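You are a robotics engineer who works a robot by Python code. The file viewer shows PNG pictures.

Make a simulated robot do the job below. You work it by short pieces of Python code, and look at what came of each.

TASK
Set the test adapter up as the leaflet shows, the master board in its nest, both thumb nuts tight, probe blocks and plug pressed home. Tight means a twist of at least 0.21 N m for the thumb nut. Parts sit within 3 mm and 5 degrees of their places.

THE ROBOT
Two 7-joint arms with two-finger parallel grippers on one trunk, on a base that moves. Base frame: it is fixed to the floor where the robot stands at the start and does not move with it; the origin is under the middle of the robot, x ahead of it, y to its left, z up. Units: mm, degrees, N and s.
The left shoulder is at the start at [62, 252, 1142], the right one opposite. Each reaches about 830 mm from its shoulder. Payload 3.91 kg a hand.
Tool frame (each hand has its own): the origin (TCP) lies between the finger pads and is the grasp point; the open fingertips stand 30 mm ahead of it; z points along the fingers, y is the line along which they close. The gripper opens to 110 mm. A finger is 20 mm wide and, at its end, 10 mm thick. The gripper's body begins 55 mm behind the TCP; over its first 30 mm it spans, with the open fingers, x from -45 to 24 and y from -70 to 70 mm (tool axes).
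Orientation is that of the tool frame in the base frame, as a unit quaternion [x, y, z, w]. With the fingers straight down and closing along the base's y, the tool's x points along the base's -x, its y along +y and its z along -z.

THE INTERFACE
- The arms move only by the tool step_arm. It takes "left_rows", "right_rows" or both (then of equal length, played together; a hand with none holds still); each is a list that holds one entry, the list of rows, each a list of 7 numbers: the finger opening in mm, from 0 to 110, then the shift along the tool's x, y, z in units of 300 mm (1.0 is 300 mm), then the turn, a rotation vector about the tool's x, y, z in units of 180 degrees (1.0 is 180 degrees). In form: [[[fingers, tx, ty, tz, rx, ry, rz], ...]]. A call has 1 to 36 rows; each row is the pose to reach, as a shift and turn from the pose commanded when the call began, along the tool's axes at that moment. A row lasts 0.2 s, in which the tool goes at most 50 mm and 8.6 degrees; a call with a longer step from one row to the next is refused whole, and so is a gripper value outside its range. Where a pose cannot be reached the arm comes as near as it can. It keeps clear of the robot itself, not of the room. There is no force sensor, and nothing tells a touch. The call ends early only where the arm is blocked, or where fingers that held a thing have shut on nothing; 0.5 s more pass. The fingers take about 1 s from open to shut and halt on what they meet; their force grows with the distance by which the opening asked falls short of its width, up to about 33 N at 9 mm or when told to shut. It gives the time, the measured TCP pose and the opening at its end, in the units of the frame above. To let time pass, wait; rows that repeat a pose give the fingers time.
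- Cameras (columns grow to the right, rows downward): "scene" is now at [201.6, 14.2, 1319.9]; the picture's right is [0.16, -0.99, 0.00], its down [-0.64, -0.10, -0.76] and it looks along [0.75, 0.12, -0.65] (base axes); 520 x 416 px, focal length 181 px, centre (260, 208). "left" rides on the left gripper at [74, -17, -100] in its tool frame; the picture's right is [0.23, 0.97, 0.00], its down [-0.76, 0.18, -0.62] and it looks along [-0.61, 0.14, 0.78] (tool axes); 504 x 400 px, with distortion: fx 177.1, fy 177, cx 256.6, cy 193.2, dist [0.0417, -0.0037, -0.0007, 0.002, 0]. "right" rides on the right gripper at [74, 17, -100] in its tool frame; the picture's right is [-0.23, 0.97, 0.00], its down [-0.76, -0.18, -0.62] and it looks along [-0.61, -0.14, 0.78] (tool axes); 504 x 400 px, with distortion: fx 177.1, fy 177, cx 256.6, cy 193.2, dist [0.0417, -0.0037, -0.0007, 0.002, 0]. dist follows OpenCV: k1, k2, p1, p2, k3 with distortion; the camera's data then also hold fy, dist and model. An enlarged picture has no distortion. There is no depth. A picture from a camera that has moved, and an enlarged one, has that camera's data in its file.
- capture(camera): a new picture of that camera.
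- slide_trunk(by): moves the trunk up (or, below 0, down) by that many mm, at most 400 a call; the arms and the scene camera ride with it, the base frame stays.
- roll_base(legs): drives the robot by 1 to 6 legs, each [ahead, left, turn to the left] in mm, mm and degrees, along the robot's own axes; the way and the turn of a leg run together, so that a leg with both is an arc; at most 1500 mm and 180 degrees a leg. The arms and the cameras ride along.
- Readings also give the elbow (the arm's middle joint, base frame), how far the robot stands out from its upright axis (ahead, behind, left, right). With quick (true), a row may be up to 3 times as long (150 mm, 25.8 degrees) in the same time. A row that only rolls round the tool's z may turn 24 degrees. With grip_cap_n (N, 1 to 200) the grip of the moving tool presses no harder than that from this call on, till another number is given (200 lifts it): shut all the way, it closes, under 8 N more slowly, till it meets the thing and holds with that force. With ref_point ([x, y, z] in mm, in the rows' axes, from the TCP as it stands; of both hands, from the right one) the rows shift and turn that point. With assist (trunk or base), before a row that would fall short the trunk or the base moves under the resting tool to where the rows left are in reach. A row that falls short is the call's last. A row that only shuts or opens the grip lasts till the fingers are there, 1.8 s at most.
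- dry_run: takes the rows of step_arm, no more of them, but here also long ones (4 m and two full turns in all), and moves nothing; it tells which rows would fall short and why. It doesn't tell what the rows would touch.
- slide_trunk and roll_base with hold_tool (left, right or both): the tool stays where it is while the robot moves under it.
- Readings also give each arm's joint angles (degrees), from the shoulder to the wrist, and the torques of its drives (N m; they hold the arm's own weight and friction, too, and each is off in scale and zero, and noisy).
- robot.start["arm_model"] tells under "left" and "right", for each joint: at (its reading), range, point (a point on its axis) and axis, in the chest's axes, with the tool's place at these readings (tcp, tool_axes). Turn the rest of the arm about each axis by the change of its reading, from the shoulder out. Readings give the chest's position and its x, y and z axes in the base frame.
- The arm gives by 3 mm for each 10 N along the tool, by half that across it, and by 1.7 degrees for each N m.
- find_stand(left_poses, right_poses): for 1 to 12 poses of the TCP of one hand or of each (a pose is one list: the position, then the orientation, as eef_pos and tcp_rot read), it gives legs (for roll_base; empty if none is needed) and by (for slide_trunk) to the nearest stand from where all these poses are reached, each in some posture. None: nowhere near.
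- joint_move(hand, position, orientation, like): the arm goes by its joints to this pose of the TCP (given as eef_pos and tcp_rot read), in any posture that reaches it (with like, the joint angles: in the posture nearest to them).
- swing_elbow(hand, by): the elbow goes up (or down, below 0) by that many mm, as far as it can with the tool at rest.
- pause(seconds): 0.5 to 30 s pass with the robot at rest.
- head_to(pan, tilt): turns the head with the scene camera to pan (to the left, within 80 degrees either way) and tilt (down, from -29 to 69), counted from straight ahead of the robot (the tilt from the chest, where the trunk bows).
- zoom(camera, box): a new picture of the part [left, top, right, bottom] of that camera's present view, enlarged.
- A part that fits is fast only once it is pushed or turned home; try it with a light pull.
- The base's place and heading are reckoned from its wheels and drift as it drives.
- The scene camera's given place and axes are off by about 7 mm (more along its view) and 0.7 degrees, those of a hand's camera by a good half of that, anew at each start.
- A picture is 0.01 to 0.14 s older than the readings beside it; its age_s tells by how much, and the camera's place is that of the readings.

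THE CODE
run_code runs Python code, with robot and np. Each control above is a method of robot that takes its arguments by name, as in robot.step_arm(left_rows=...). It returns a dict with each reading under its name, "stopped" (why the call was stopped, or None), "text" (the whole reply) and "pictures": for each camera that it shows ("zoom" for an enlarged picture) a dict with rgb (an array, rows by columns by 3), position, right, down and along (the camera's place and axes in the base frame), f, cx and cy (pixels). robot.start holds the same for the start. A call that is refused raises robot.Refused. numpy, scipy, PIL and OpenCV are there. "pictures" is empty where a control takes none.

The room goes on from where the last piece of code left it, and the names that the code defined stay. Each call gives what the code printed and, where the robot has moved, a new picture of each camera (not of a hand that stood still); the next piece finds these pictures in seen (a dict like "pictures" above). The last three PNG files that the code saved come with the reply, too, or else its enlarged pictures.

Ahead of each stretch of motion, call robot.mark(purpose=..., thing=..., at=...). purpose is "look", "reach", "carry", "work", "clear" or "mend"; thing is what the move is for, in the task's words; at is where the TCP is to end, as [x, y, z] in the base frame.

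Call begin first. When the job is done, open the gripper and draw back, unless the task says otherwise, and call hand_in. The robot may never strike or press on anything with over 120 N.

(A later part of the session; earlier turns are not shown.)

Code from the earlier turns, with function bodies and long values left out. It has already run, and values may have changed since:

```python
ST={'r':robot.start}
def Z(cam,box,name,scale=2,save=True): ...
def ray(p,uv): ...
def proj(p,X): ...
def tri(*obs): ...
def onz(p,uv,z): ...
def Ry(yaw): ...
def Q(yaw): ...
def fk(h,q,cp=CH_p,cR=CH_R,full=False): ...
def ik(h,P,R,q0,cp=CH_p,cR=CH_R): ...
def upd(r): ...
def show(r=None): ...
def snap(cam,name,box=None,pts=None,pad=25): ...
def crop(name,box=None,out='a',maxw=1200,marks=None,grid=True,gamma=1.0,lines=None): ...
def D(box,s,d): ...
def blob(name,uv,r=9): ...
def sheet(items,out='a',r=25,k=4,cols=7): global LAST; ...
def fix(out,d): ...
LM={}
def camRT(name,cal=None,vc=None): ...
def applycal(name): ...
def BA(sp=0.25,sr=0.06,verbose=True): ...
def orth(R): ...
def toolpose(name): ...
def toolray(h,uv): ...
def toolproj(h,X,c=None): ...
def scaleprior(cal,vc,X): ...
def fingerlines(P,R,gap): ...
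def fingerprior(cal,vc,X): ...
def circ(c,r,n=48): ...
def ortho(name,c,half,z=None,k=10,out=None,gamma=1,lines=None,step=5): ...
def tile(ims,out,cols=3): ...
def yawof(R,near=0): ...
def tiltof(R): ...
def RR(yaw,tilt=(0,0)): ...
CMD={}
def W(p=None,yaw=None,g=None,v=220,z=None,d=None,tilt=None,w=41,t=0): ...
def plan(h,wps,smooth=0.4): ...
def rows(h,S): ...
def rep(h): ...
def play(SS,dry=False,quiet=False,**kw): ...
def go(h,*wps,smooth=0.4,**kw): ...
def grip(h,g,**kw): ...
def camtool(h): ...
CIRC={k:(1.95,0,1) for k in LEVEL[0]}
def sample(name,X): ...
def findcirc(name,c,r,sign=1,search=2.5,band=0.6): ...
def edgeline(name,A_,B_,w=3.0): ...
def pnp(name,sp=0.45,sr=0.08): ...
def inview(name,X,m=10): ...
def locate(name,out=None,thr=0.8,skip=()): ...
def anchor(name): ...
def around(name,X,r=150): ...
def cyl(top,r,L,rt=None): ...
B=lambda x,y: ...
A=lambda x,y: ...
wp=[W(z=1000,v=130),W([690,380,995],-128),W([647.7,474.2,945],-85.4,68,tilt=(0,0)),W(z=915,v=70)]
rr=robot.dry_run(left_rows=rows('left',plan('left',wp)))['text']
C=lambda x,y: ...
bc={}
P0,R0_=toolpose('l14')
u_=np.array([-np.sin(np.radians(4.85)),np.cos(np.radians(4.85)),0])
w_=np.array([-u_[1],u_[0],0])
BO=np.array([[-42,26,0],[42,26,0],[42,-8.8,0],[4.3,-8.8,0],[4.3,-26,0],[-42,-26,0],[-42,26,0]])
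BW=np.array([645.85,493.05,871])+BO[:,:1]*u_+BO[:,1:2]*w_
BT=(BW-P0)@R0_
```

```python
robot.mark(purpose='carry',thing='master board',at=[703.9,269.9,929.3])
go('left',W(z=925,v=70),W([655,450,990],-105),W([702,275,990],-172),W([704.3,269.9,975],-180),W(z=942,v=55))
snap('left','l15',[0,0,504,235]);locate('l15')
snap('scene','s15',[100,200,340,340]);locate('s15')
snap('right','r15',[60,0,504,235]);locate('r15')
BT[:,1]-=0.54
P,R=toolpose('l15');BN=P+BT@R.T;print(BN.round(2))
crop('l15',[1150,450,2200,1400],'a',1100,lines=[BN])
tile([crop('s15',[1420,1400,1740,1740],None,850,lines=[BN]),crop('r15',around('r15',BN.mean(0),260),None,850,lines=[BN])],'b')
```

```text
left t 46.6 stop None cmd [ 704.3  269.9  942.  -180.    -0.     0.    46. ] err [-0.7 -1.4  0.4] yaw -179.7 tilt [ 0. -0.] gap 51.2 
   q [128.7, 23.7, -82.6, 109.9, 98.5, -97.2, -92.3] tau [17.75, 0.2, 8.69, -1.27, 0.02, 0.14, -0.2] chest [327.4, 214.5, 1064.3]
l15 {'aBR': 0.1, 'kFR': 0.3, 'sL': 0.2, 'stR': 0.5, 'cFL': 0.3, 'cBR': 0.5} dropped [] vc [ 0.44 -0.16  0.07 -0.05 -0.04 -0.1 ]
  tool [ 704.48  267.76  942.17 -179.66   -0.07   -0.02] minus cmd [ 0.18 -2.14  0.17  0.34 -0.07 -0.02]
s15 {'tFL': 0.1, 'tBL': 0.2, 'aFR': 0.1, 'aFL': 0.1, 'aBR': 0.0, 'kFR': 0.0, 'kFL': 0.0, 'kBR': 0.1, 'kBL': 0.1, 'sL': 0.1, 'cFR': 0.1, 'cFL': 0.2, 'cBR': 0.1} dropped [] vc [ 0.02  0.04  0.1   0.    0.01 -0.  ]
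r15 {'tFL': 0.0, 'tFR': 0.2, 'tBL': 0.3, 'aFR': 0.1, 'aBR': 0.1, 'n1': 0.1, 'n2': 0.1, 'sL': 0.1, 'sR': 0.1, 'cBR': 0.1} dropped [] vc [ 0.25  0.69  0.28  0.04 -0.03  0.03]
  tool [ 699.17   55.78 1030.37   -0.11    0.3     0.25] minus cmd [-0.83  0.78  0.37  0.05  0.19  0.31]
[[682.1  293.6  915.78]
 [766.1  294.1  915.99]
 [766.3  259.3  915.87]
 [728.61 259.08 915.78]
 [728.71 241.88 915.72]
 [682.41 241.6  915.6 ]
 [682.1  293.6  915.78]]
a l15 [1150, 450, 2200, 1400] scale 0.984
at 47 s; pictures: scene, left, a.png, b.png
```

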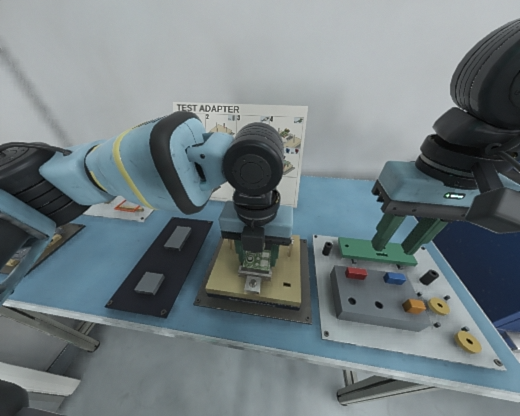

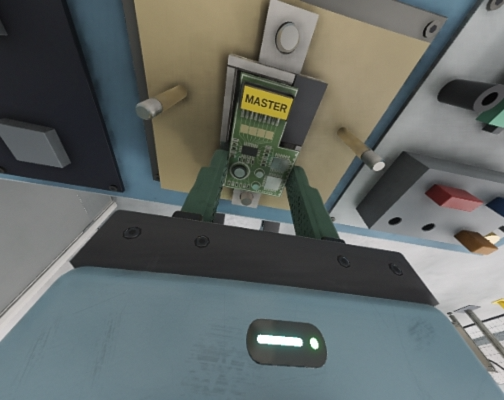

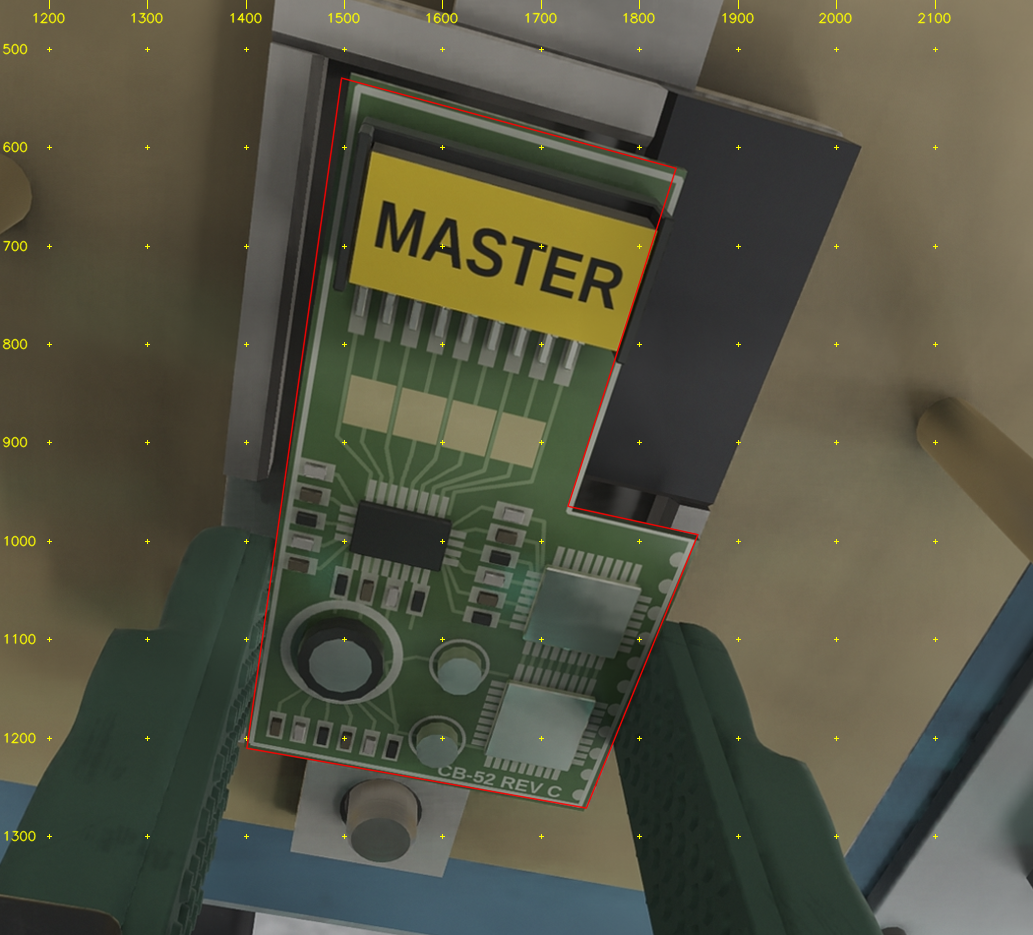

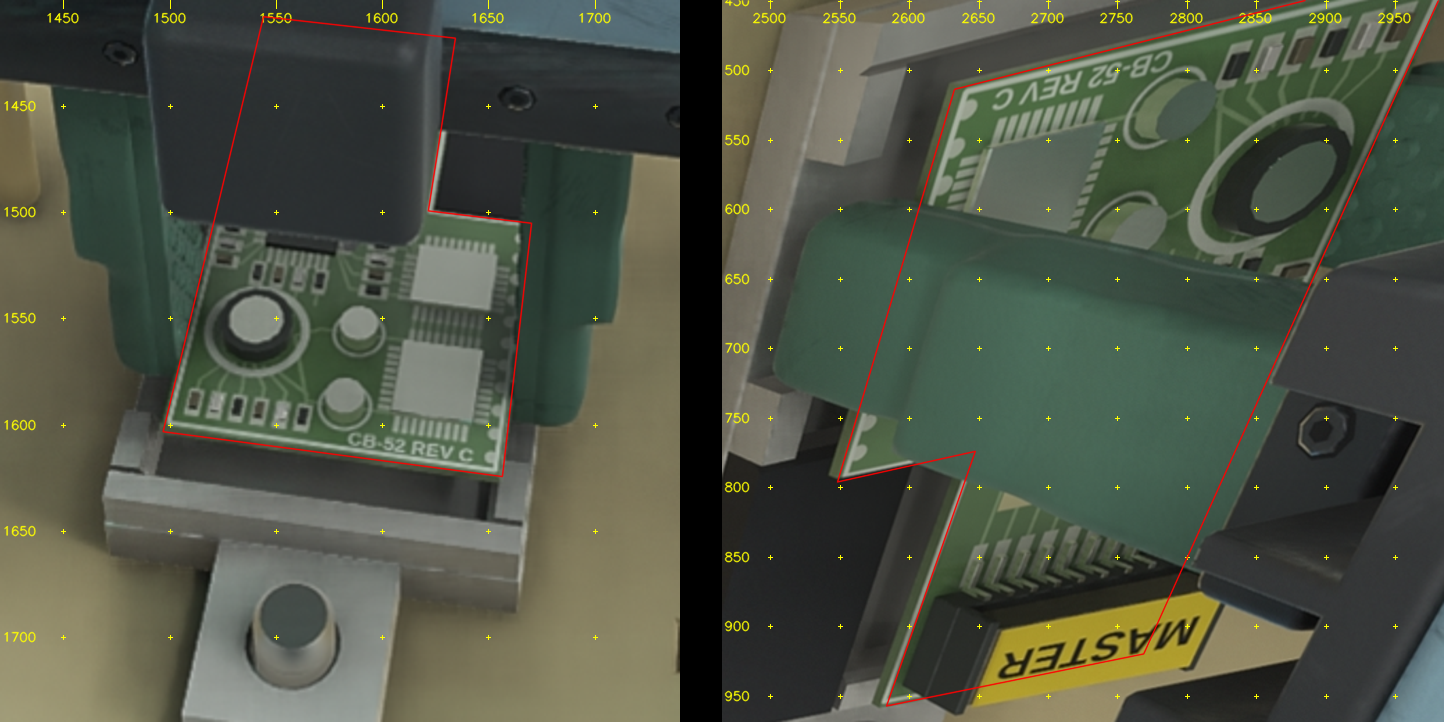

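```python
C=lambda x,y:('l15',(1150+x/.9838,450+y/.9838))
b4=np.array([onz(*C(351,73),915.9),onz(*C(687,171),915.9),onz(*C(248,747),915.8),onz(*C(587,810),915.6)]);print(b4)
tile([ortho('l15',[760,269.5,898.7],(44,40),k=11,step=5,gamma=0.6),ortho('s13',[680,269.5,898.7],(44,40),k=11,step=5)],'a')
```

```text
[[766.7 293.3 915.9]
 [766.3 258.1 915.9]
 [682.3 293.4 915.8]
 [682.  241.3 915.6]]
at 47 s; pictures: a.png
```

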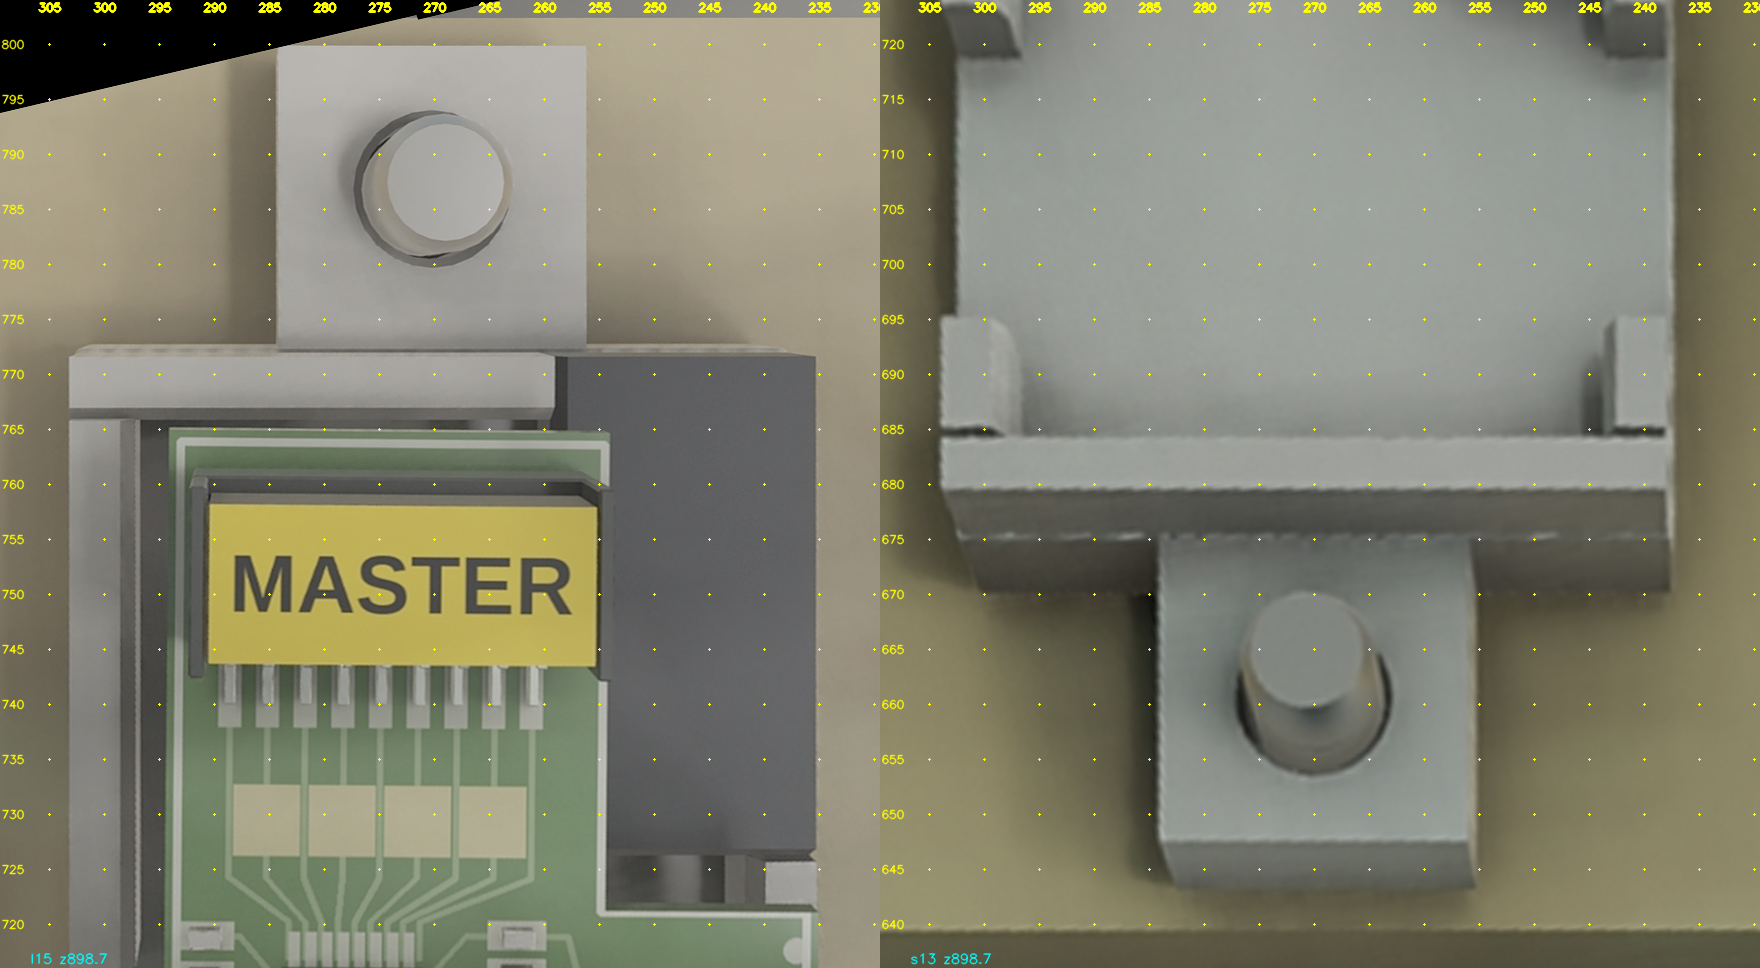

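```python
P,R=toolpose('l15');b4t=(b4-P)@R;bct=(np.array([724.3,267.3,915.8])-P)@R
go('left',W(d=[-0.5,2.65,-6.3],yaw=CMD['left'][3]+0.25,v=20))
snap('left','l16',[0,0,504,235]);locate('l16')
P,R=toolpose('l16');e=np.array([723.8,270.05,0])-(P+R@bct);print(e,(P+b4t@R.T).round(1))
if np.abs(e[:2]).max()<0.8:
    go('left',W(d=[e[0],e[1],-1.5],v=10),W(d=[0,0,929.3-P[2]+1.5],v=14))
    snap('left','l17',[0,0,504,235]);locate('l17')
    snap('scene','s17',[100,200,340,340]);locate('s17')
    P,R=toolpose('l17');BN=(P+b4t@R.T)[[0,1,3,2,0]];print(BN.round(1))
    tile([crop('l17',[1250,450,2100,1400],None,950,lines=[BN]),crop('s17',[1420,1400,1740,1740],None,950,lines=[BN])],'b')
```

```text
left t 47.9 stop None cmd [ 703.8  272.5  935.7 -179.8   -0.     0.    46. ] err [-0.2 -1.2  0.4] yaw -179.7 tilt [ 0.  -0.1] gap 51.2 
   q [128.0, 24.5, -82.9, 110.8, 97.7, -96.8, -92.3] tau [17.75, -0.27, 9.09, -0.86, 0.12, 0.06, -0.26] chest [327.5, 214.5, 1064.3]
l16 {'tFL': 0.4, 'aBR': 0.1, 'stR': 0.4, 'cFL': 0.3, 'cBR': 0.4} dropped [] vc [ 1.22 -2.41 -0.95 -0.04 -0.07  0.1 ]
  tool [ 704.05  271.33  935.18 -179.67   -0.08   -0.08] minus cmd [ 0.25 -1.22 -0.52  0.08 -0.08 -0.08]
[  -0.09595139   -0.80523643 -908.82791164] [[766.3 296.8 909. ]
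 [765.9 261.6 909. ]
 [681.9 297.  908.8]
 [681.6 244.9 908.6]]
at 48 s; pictures: scene, left, 881_zoom.png, 882_zoom.png, 883_zoom.png
```

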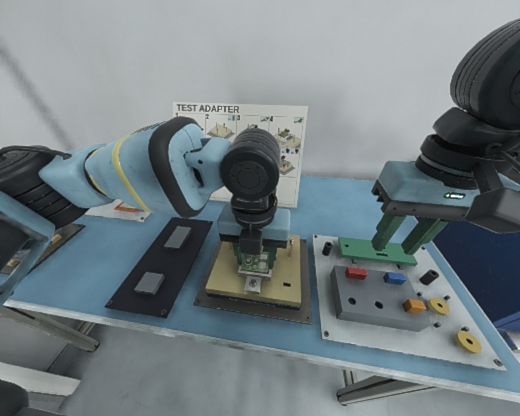

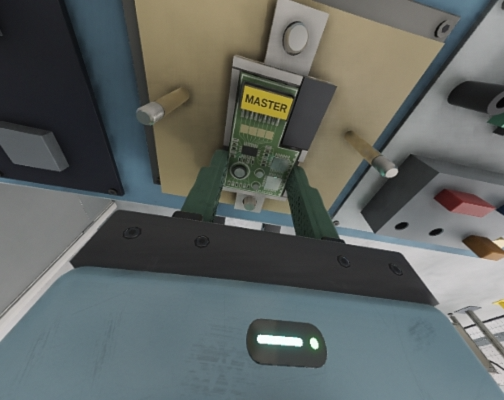

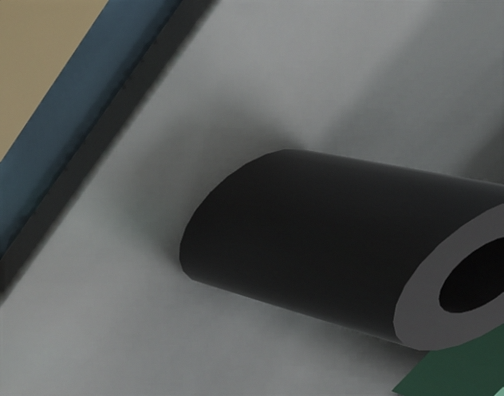

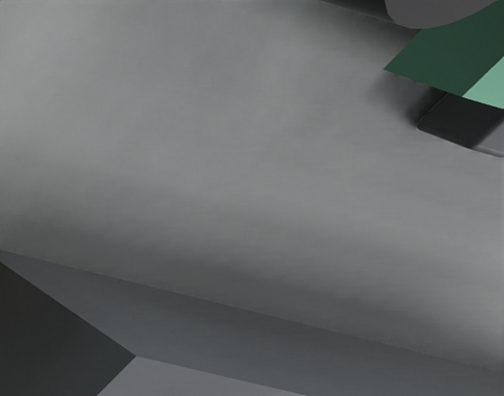

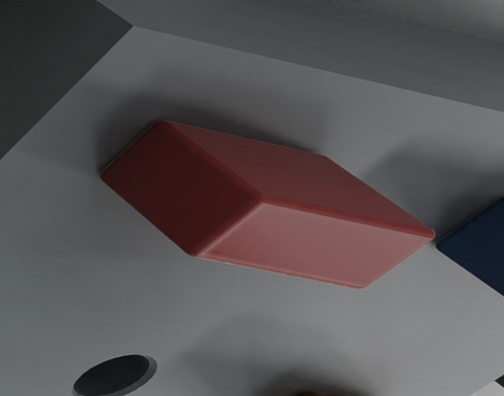

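```python
go('left',W(d=[-0.1,-0.7,-0.8],yaw=CMD['left'][3]+0.15,t=0.3),W(d=[0,0,-5.1],v=12))
snap('left','l17',[0,0,504,235]);locate('l17')
snap('scene','s17',[100,200,340,340]);locate('s17')
P,R=toolpose('l17');BN=(P+b4t@R.T)[[0,1,3,2,0]];print(BN.round(1))
tile([crop('l17',[1250,450,2100,1400],None,950,lines=[BN]),crop('s17',[1420,1400,1740,1740],None,950,lines=[BN])],'b')
```

```text
left t 49.5 stop None cmd [ 703.7  271.9  929.8 -179.6   -0.     0.    46. ] err [-0.6 -1.4 -0.9] yaw -179.5 tilt [0.1 0. ] gap 51.2 
   q [127.8, 24.4, -83.6, 110.7, 97.2, -96.2, -92.4] tau [17.25, 0.27, 8.36, -1.72, -0.39, 0.12, -0.21] chest [327.3, 214.2, 1064.1]
l17 {'tFL': 0.4, 'aBR': 0.3, 'kFR': 0.5, 'stR': 0.4, 'cFL': 0.2, 'cBR': 0.5} dropped [] vc [ 1.44 -2.26 -1.05  0.02 -0.01 -0.02]
  tool [ 704.01  270.33  929.77 -179.63    0.03    0.02] minus cmd [ 0.31 -1.52 -0.03 -0.03  0.03  0.02]
s17 {'tFL': 0.1, 'tBL': 0.2, 'aFR': 0.0, 'aFL': 0.0, 'aBR': 0.1, 'kFR': 0.1, 'kFL': 0.1, 'kBR': 0.2, 'kBL': 0.2, 'sL': 0.2, 'cFR': 0.0, 'cFL': 0.2, 'cBR': 0.2} dropped [] vc [-0.06  0.07  0.02  0.    0.01  0.  ]
[[766.2 295.9 903.5]
 [765.8 260.7 903.4]
 [681.5 243.9 903.2]
 [681.8 296.  903.5]
 [766.2 295.9 903.5]]
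at 49 s; pictures: scene, left, b.png
```

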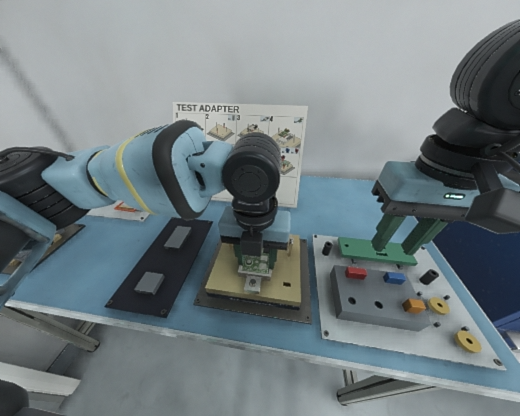

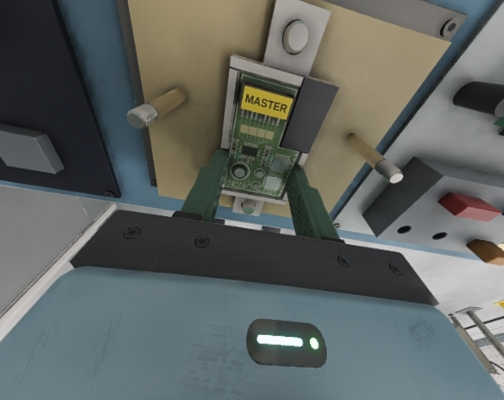

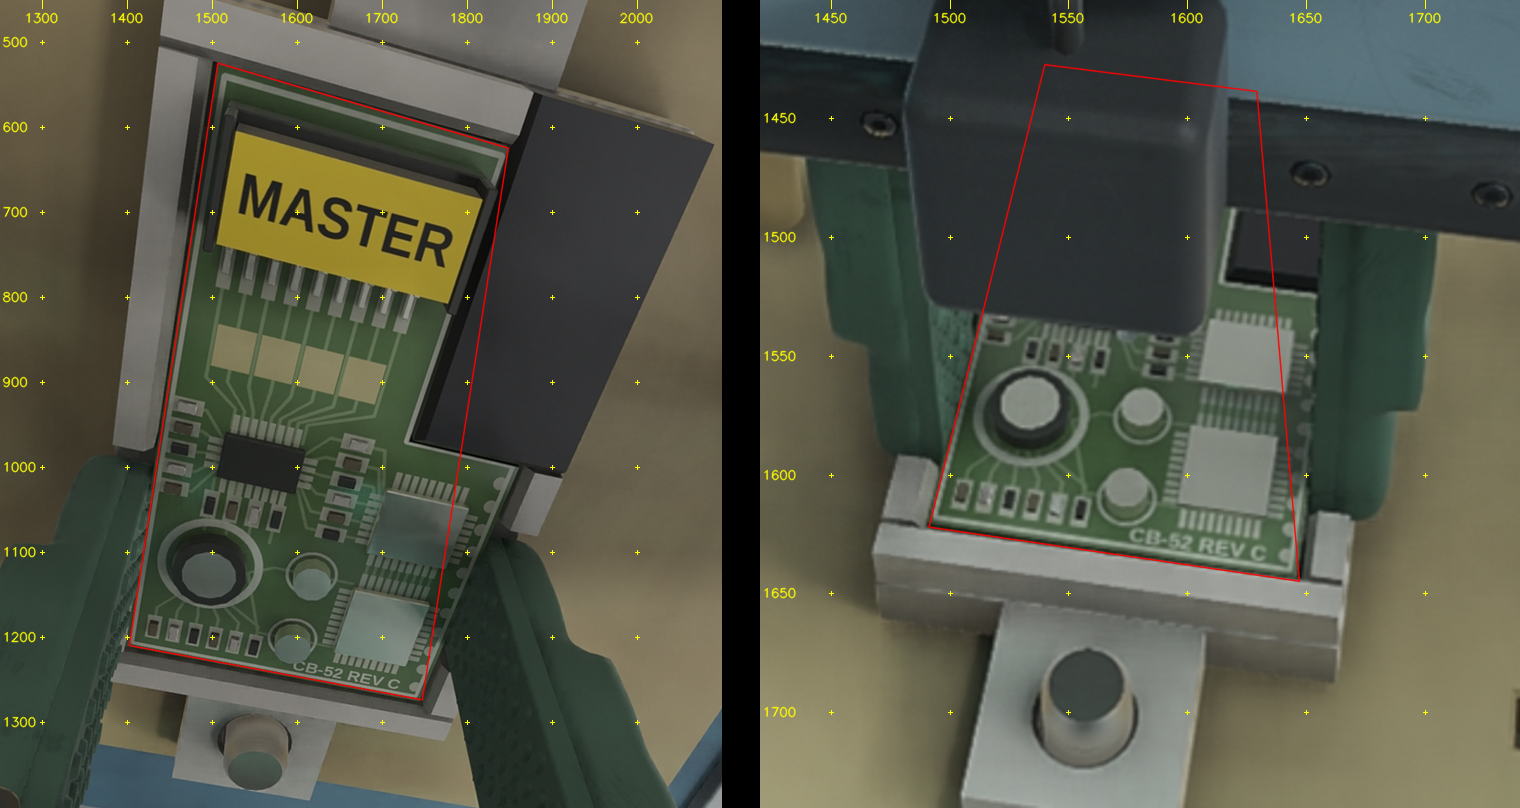

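```python
BA(0.9,0.08,False);print({k:LM[k].round(2) for k in('sL','sR','stL','stR','bL','bR','n1','n2','hF','cFR')})
robot.mark(purpose='clear',thing='master board',at=[690,555,1045])
grip('left',60,quiet=True)
snap('left','l18',[180,50,350,235]);snap('scene','s18',[100,200,340,340]);locate('s18');snap('right','r18',[60,0,504,235]);locate('r18')
tile([ortho(n,[724,269.5,900.3],(55,40),k=8,step=10) for n in('s18','r18')],'c')
CMD['right'][:6]+=[-0.9,0.5,0.5,0.03,0.1,0.15]
sL=LM['sL'].copy();sR=LM['sR'].copy()
SS={'left':plan('left',[W(z=1000,v=120),W([690,555,1045],-155)]),'right':plan('right',[W(t=0.9),W([sL[0]-3,sL[1]-2,960],0,28,tilt=(0,0),v=150),W([sL[0],sL[1],928],v=70)])}
play(SS)
robot.mark(purpose='reach',thing='first spacer',at=[sL[0],sL[1],902.5])
snap('right','r19',[0,0,504,235]);locate('r19')
snap('scene','s19',[100,200,340,340]);locate('s19')
snap('left','l19',[100,0,504,260]);locate('l19')
crop('l19',None,'a',1300)
```

```text
scene [-4.25 -5.22 -3.7   0.01  0.01  0.14] +- [0.48 0.44 0.47 0.04 0.06 0.05]
left [-1.47 -1.42  0.82 -0.04 -0.15  0.14] +- [0.21 0.21 0.33 0.04 0.05 0.06]
right [ 3.94  0.13  0.61 -0.46  0.34  0.05] +- [0.23 0.23 0.36 0.05 0.05 0.06]
r15 rms 0.13 max 0.30 tBL [ 0.12  0.82  0.26  0.04 -0.02  0.03]
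l16 rms 0.17 max 0.24 tFL [ 0.66 -1.95 -0.83 -0.04 -0.06  0.13]
l17 rms 0.15 max 0.20 tFL [ 0.9  -1.81 -0.96  0.02 -0.   -0.01]
s17 rms 0.13 max 0.20 cBR [-0.05  0.06  0.    0.    0.01  0.  ]
{'sL': array([785.75, 112.21, 888.86]), 'sR': array([741.87, -89.49, 888.87]), 'stL': array([741.52, 336.16, 947.21]), 'stR': array([741.63, 203.86, 947.14]), 'bL': array([798.75,  65.92, 877.01]), 'bR': array([798.82, -66.05, 876.99]), 'n1': array([631.75, -96.74, 868.82]), 'n2': array([686.44, -82.38, 868.73]), 'hF': array([660.36, 269.75, 888.95]), 'cFR': array([643.5 , 179.71, 888.86])}
s18 {'tFL': 0.1, 'tBL': 0.1, 'aFR': 0.1, 'aFL': 0.1, 'aBR': 0.0, 'kFR': 0.1, 'kFL': 0.1, 'kBR': 0.1, 'kBL': 0.1, 'sL': 0.1, 'cFR': 0.0, 'cFL': 0.2, 'cBR': 0.1} dropped [] vc [ 0.   -0.02 -0.04  0.    0.   -0.  ]
r18 {'tFL': 0.0, 'tFR': 0.1, 'tBL': 0.3, 'aFR': 0.1, 'aBR': 0.1, 'n1': 0.1, 'n2': 0.1, 'sL': 0.1, 'sR': 0.1, 'cBR': 0.2} dropped [] vc [ 0.14  0.82  0.27  0.04 -0.02  0.03]
  tool [ 698.97   55.89 1030.37   -0.11    0.29    0.25] minus cmd [-1.03  0.89  0.37  0.04  0.19  0.31]
left t 53.1 stop None cmd [ 690.  555. 1045. -155.   -0.    0.   60.] err [-2.  -1.6  0.4] yaw -154.8 tilt [ 0.  -0.2] gap 59.8 
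   q [141.5, 66.8, -78.6, 114.5, 109.6, -112.3, -102.2] tau [12.36, -4.41, 7.35, -2.59, -0.06, 0.04, -0.19] chest [327.7, 214.9, 1063.1]
right t 53.1 stop None cmd [785.7 112.2 928.    0.    0.    0.   28. ] err [-0.1 -0.1 -0.6] yaw 0.0 tilt [0.  0.1] gap 28.5 
   q [130.7, 26.9, -89.8, 95.9, -82.4, 93.0, -111.0] tau [13.07, 1.05, 5.73, -1.04, 0.03, 0.07, 0.09] chest [327.7, 214.9, 1063.1]
r19 {'aBR': 0.2, 'cBR': 0.2} dropped [] vc [ 0.16 -0.12 -0.28  0.   -0.    0.  ]
  tool [785.96 110.84 927.01  -0.06   0.03   0.16] minus cmd [ 0.22 -1.37 -0.99 -0.06  0.03  0.16]
s19 {'tFL': 0.1, 'tBL': 0.1, 'aFR': 0.0, 'aFL': 0.0, 'aBR': 0.1, 'aBL': 0.0, 'kFR': 0.1, 'kFL': 0.1, 'kBR': 0.1, 'kBL': 0.0, 'stR': 0.2, 'cFR': 0.1, 'cFL': 0.2, 'cBR': 0.2} dropped [] vc [ 0.03 -0.05 -0.02  0.   -0.    0.  ]
l19 {'tFL': 0.3, 'tBL': 0.1, 'aBR': 0.1, 'aBL': 0.1, 'kFR': 0.2, 'kFL': 0.3, 'kBR': 0.2, 'stL': 0.1, 'stR': 0.2, 'cFR': 0.1, 'cBR': 0.2, 'cBL': 0.2} dropped [] vc [ 0.18  0.86  0.49 -0.02 -0.02  0.02]
  tool [ 688.05  554.35 1046.28 -154.73    0.04   -0.17] minus cmd [-1.95 -0.65  1.28  0.27  0.04 -0.17]
a l19 [660, 116, 3032, 1652] scale 0.548
at 53 s; pictures: scene, right, left, c.png, a.png
```

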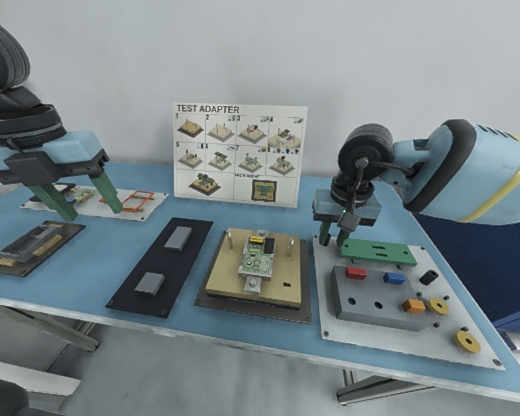

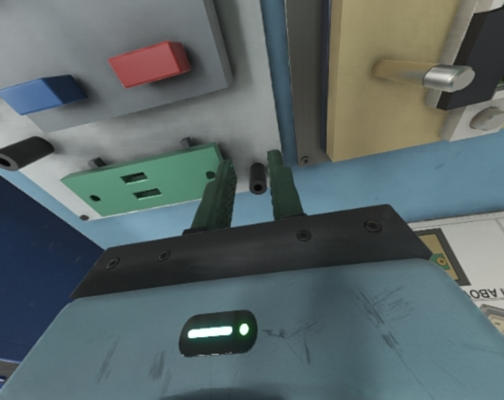

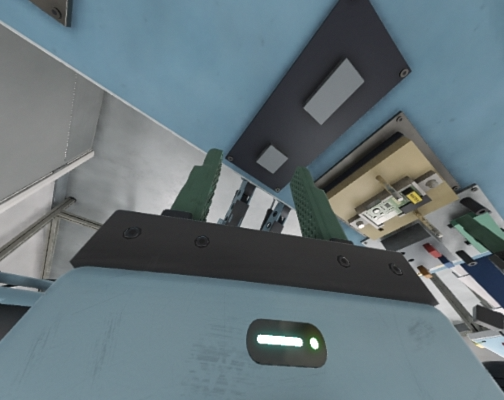

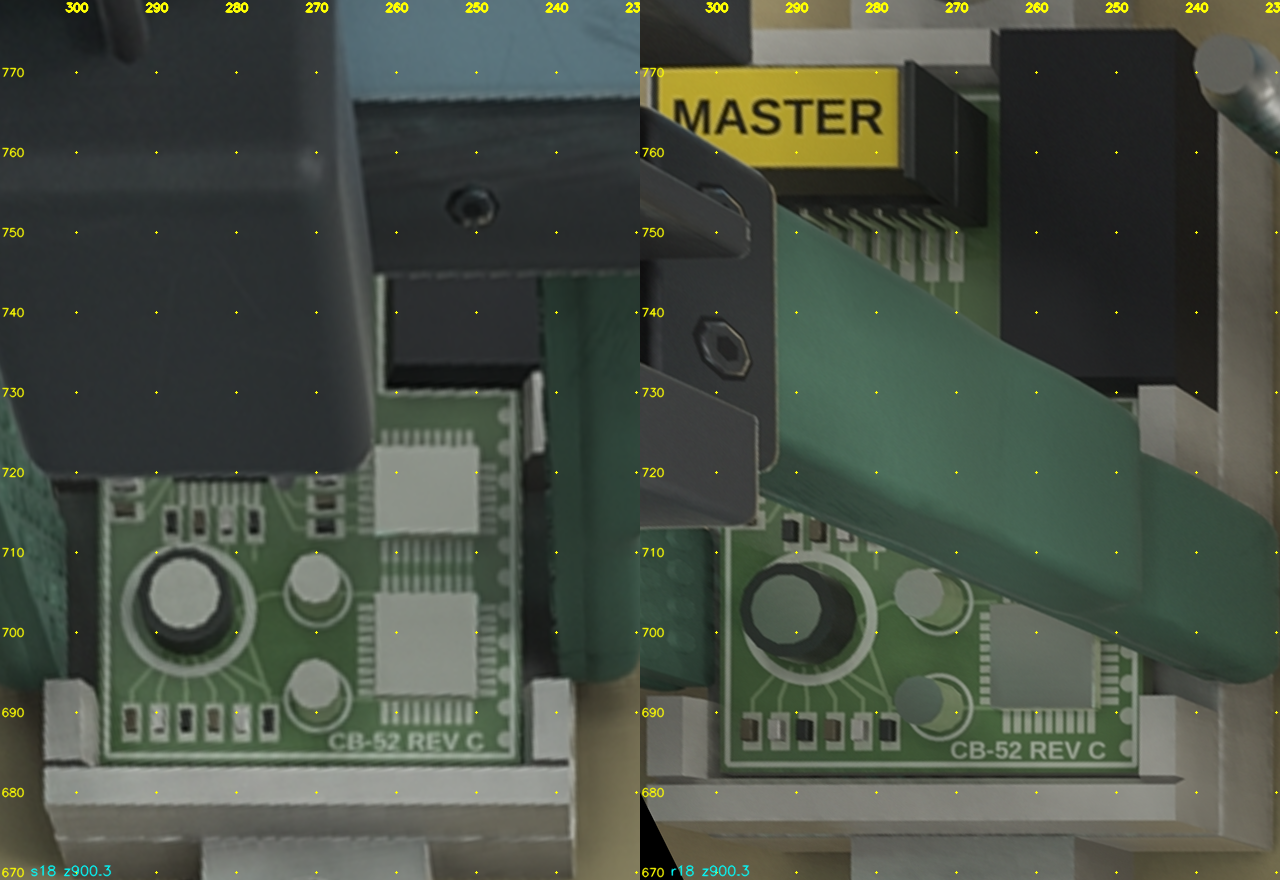

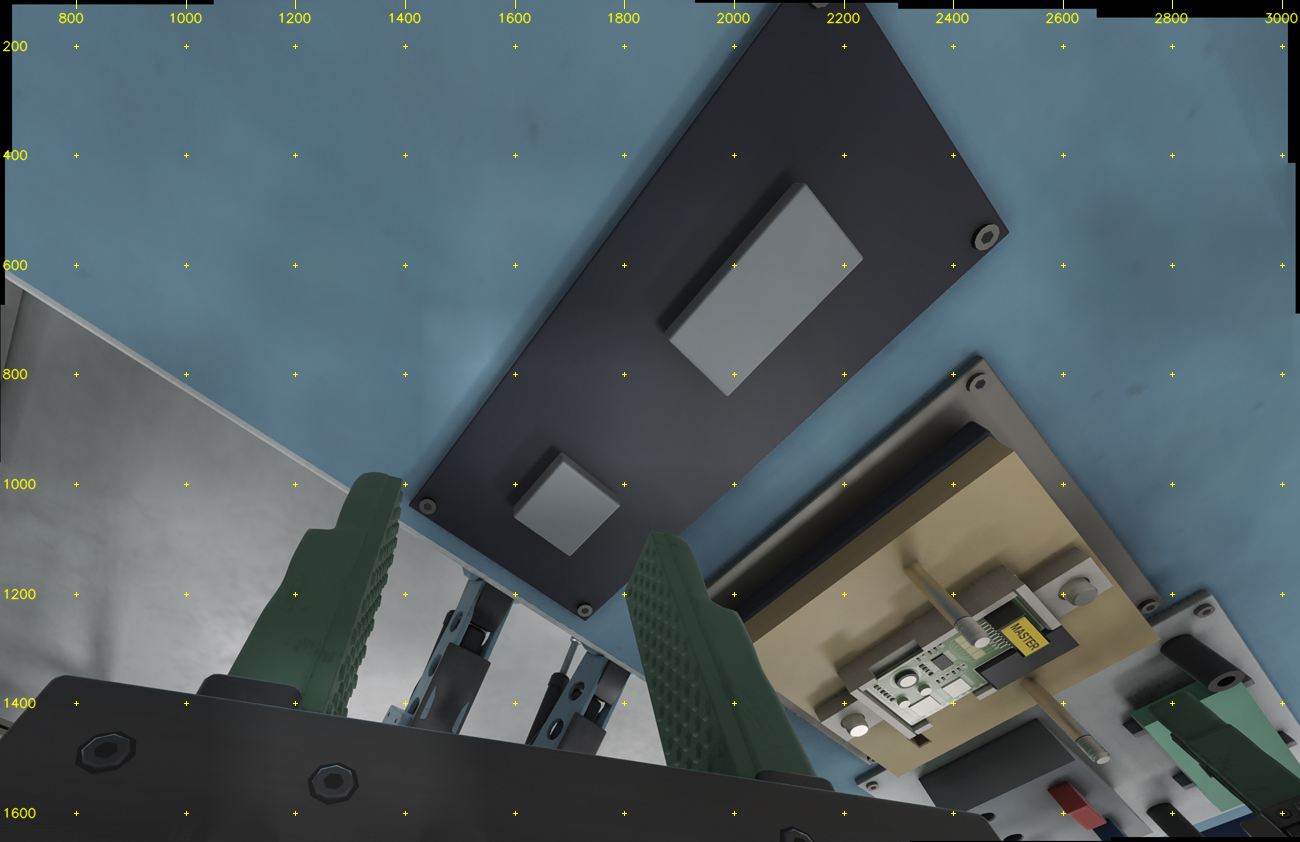

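```python
C=lambda x,y:('l19',(660+x/.5481,116+y/.5481))
print('pedestal top',tri(C(563,459),A(497,843),B(546,450)))
print(findcirc('r19',sL,4.4),sL)
tile([ortho(n,[724,269.5,903.6],(50,36),k=7,step=10) for n in('s19','l19')]+[crop('r19',[1300,850,1850,1350],None,800,lines=fingerlines(*toolpose('r19'),28)+cyl(sL,8,34)+[circ(sL,4.4)],gamma=.6)],'a')
```

```text
pedestal top (array([668.2, 510.4, 865.9]), [0.3, 0.4, 0.3])
(array([783.15291156, 110.93714696, 888.86246204]), 0.14965787529945374, np.float64(4.350054984168142)) [785.74534043 112.20629778 888.86246204]
at 53 s; pictures: none, as the robot has not moved
```

View /workdir/runs/start0/a.png

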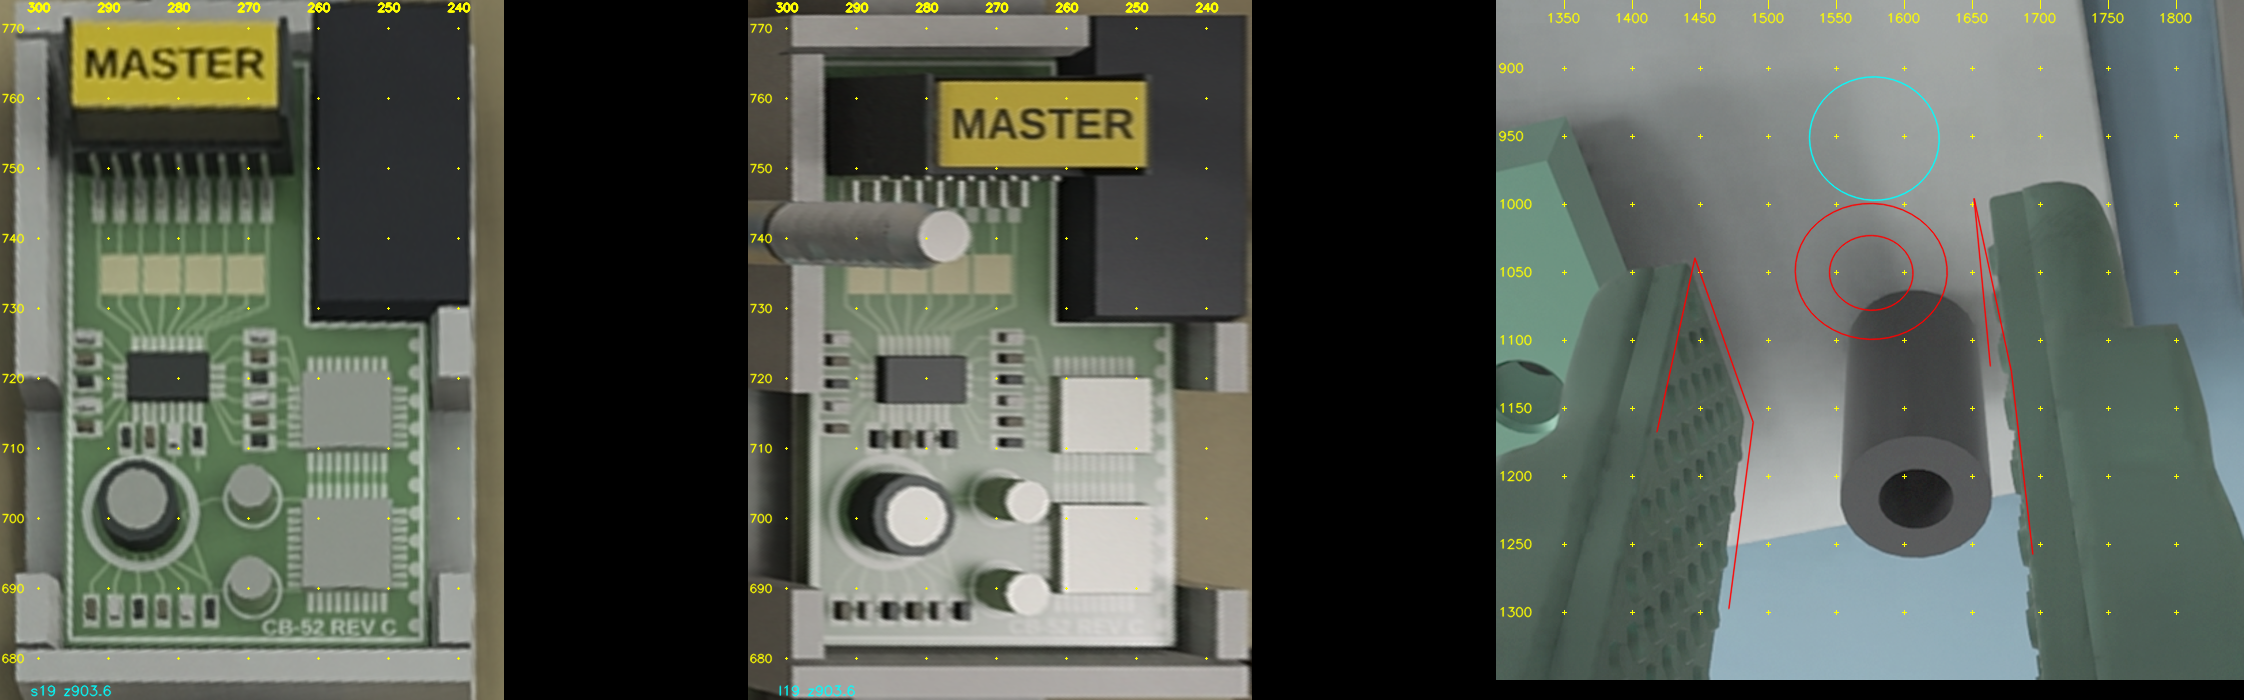

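```python
uv=(1300+(1916-1496)/1.36,850+499/1.36)
g=onz('r19',uv,888.9);print(g)
snap('right','r20',[0,0,504,235]);locate('r20');snap('left','l20',[100,0,504,260]);locate('l20');snap('scene','s20',[100,200,515,375]);locate('s20')
o=[]
for n in('r19','l19','r20','l20'):
    c=findcirc(n,g,4.6,search=3);print(n,c);o.append((n,proj(n,c[0])))
print(tri(*o))
S=SS['right'];print('lowest planned tip z',S[:,2].min()-30)
crop('s20',[1850,1250,3100,2240],'a',1200);crop('l20',[2650,1150,3032,1550],'b',700,gamma=.7,lines=cyl(tri(*o)[0],8.5,34))
```

```text
[815.8 110.3 888.9]
r20 {'aBR': 0.2, 'cBR': 0.2} dropped [] vc [ 0.16 -0.12 -0.28  0.   -0.    0.  ]
  tool [785.97 110.84 927.01  -0.06   0.03   0.16] minus cmd [ 0.22 -1.36 -0.99 -0.06  0.03  0.16]
l20 {'tFL': 0.3, 'tBL': 0.1, 'aBR': 0.1, 'aBL': 0.1, 'kFR': 0.1, 'kFL': 0.2, 'kBR': 0.2, 'stL': 0.1, 'stR': 0.2, 'cFR': 0.1, 'cBR': 0.2, 'cBL': 0.2} dropped [] vc [ 0.17  0.86  0.5  -0.02 -0.02  0.02]
  tool [ 688.04  554.35 1046.28 -154.73    0.04   -0.17] minus cmd [-1.96 -0.65  1.28  0.27  0.04 -0.17]
s20 {'tFL': 0.0, 'tFR': 0.1, 'tBL': 0.1, 'aFR': 0.0, 'aFL': 0.0, 'aBR': 0.1, 'aBL': 0.1, 'kFR': 0.1, 'kFL': 0.1, 'kBR': 0.1, 'kBL': 0.1, 'n1': 0.1, 'n2': 0.2, 'sR': 0.1, 'stR': 0.1, 'cFR': 0.1, 'cFL': 0.2, 'cBR': 0.3} dropped [] vc [-0.   -0.02 -0.03  0.   -0.   -0.  ]
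r19 (array([815.90969869, 110.27378066, 888.9       ]), 0.9115760922431946, np.float64(4.336850232033717))
l19 (array([815.90844337, 110.76986802, 888.9       ]), 0.892754316329956, np.float64(4.166685340234725))
r20 (array([815.91184363, 110.27600139, 888.9       ]), 0.911946177482605, np.float64(4.339382040251238))
l20 (array([815.90982017, 110.7708643 , 888.9       ]), 0.8930184245109558, np.float64(4.166759268492131))
(array([816. , 110.3, 888.7]), [0.1, 0.1, 0.1, 0.1])
lowest planned tip z 898.0
a s20 [1850, 1250, 3100, 2240] scale 0.96
b l20 [2650, 1150, 3032, 1550] scale 1.488
at 53 s; pictures: a.png, b.png
```

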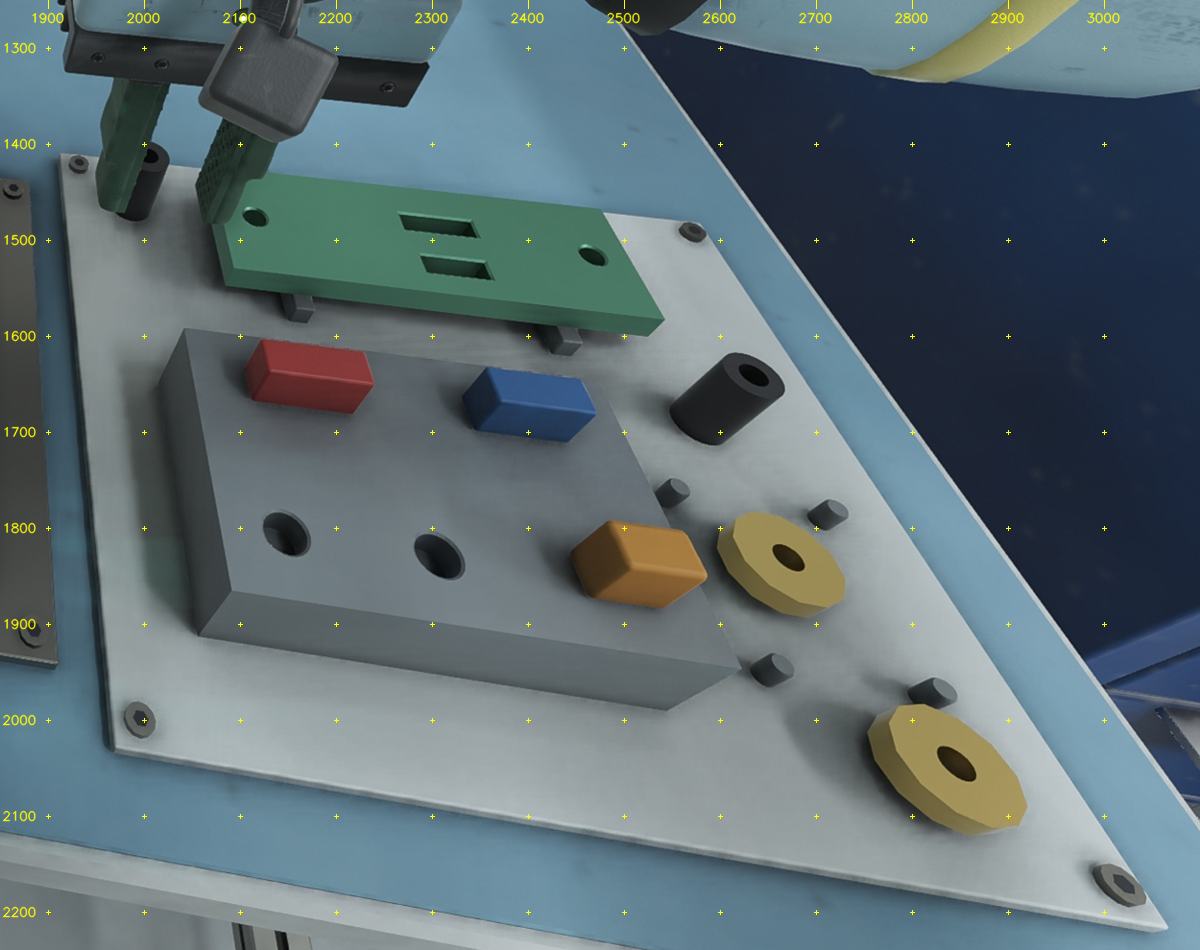

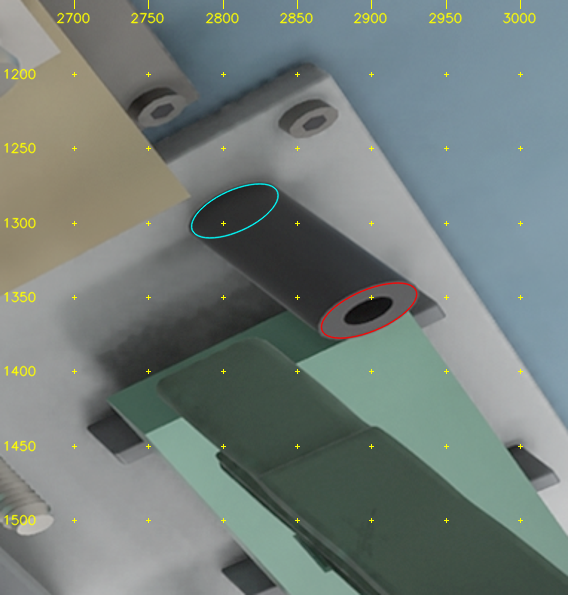

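```python
CIRC.pop('sL');sL=np.array([816.0,110.3,888.8])
CMD['right'][:3]+=[0.2,-1.0,-0.7]
robot.mark(purpose='reach',thing='first spacer',at=[816,110.3,903])
go('right',W([816,110.3,923],v=80))
snap('right','r21',[0,0,504,235]);locate('r21')
c=findcirc('r21',sL,4.4);print(c);assert c[1]>0.8
P,R=toolpose('r21');e=c[0]-P
go('right',W(d=[0.6*e[0],0.6*e[1],903-P[2]],v=55))
grip('right',0)
snap('right','r22',[0,0,504,235]);locate('r22')
snap('left','l22',[300,0,504,260]);locate('l22')
c=findcirc('r22',sL,4.4);P,R=toolpose('r22');off=R.T@(c[0]-P);print(c,off)
crop('r22',[1350,850,1800,1300],'a',700,lines=cyl(c[0],8,34),gamma=.6)
```

```text
right t 55.1 stop None cmd [816.  110.3 923.    0.    0.    0.   28. ] err [-0.4  0.2  0.8] yaw -0.1 tilt [0.  0.1] gap 28.5 
   q [130.0, 24.8, -90.0, 88.8, -83.4, 93.2, -116.0] tau [13.25, 0.66, 5.7, -1.11, 0.01, 0.03, 0.09] chest [327.7, 214.8, 1063.1]
r21 {'aBR': 0.3, 'cBR': 0.3} dropped [] vc [ 0.46  0.6   0.99  0.01 -0.01 -0.  ]
  tool [815.23 109.51 922.81  -0.09   0.02   0.06] minus cmd [-0.77 -0.79 -0.19 -0.09  0.02  0.06]
(array([815.99487131, 110.56444762, 888.8       ]), 0.9788640737533569, np.float64(4.364766159686085))
right t 56.3 stop None cmd [816.5 110.9 903.2   0.    0.    0.   28. ] err [1.9 0.9 1.7] yaw 0.0 tilt [0.  0.1] gap 28.5 
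   q [128.3, 24.7, -90.8, 88.8, -84.9, 91.7, -116.1] tau [13.02, 0.58, 5.49, -1.45, -0.06, 0.01, 0.02] chest [327.7, 214.9, 1063.1]
right t 56.8 stop None cmd [816.5 110.9 903.2   0.    0.    0.    0. ] err [2.  0.8 1.6] yaw 0.0 tilt [0.  0.1] gap 16.7 
   q [128.3, 24.7, -90.8, 88.8, -85.0, 91.7, -116.1] tau [13.11, 0.49, 5.76, -1.12, -0.01, 0.06, 0.1] chest [327.8, 214.9, 1063.1]
r22 {'aBR': 0.2, 'cBR': 0.1} dropped [] vc [ 0.76  0.02 -0.05  0.01 -0.01 -0.  ]
  tool [816.73 110.05 904.87  -0.04   0.05   0.12] minus cmd [ 0.27 -0.88  1.68 -0.04  0.05  0.12]
l22 {'tFL': 0.1, 'tBL': 0.1, 'aBR': 0.1, 'aBL': 0.1, 'kBR': 0.2, 'stL': 0.1, 'stR': 0.1, 'cFR': 0.2, 'cBR': 0.1, 'cBL': 0.1} dropped [] vc [ 0.19  0.79  0.4  -0.02 -0.    0.02]
  tool [ 688.12  554.14 1046.18 -154.76    0.06   -0.16] minus cmd [-1.88 -0.86  1.18  0.24  0.06 -0.16]
(array([816.01302511, 110.21353081, 888.8       ]), 0.9700632691383362, np.float64(4.362592316057294)) [ 0.68248832  0.14755314 16.07422211]
a r22 [1350, 850, 1800, 1300] scale 1.322
at 57 s; pictures: scene, right, a.png
```

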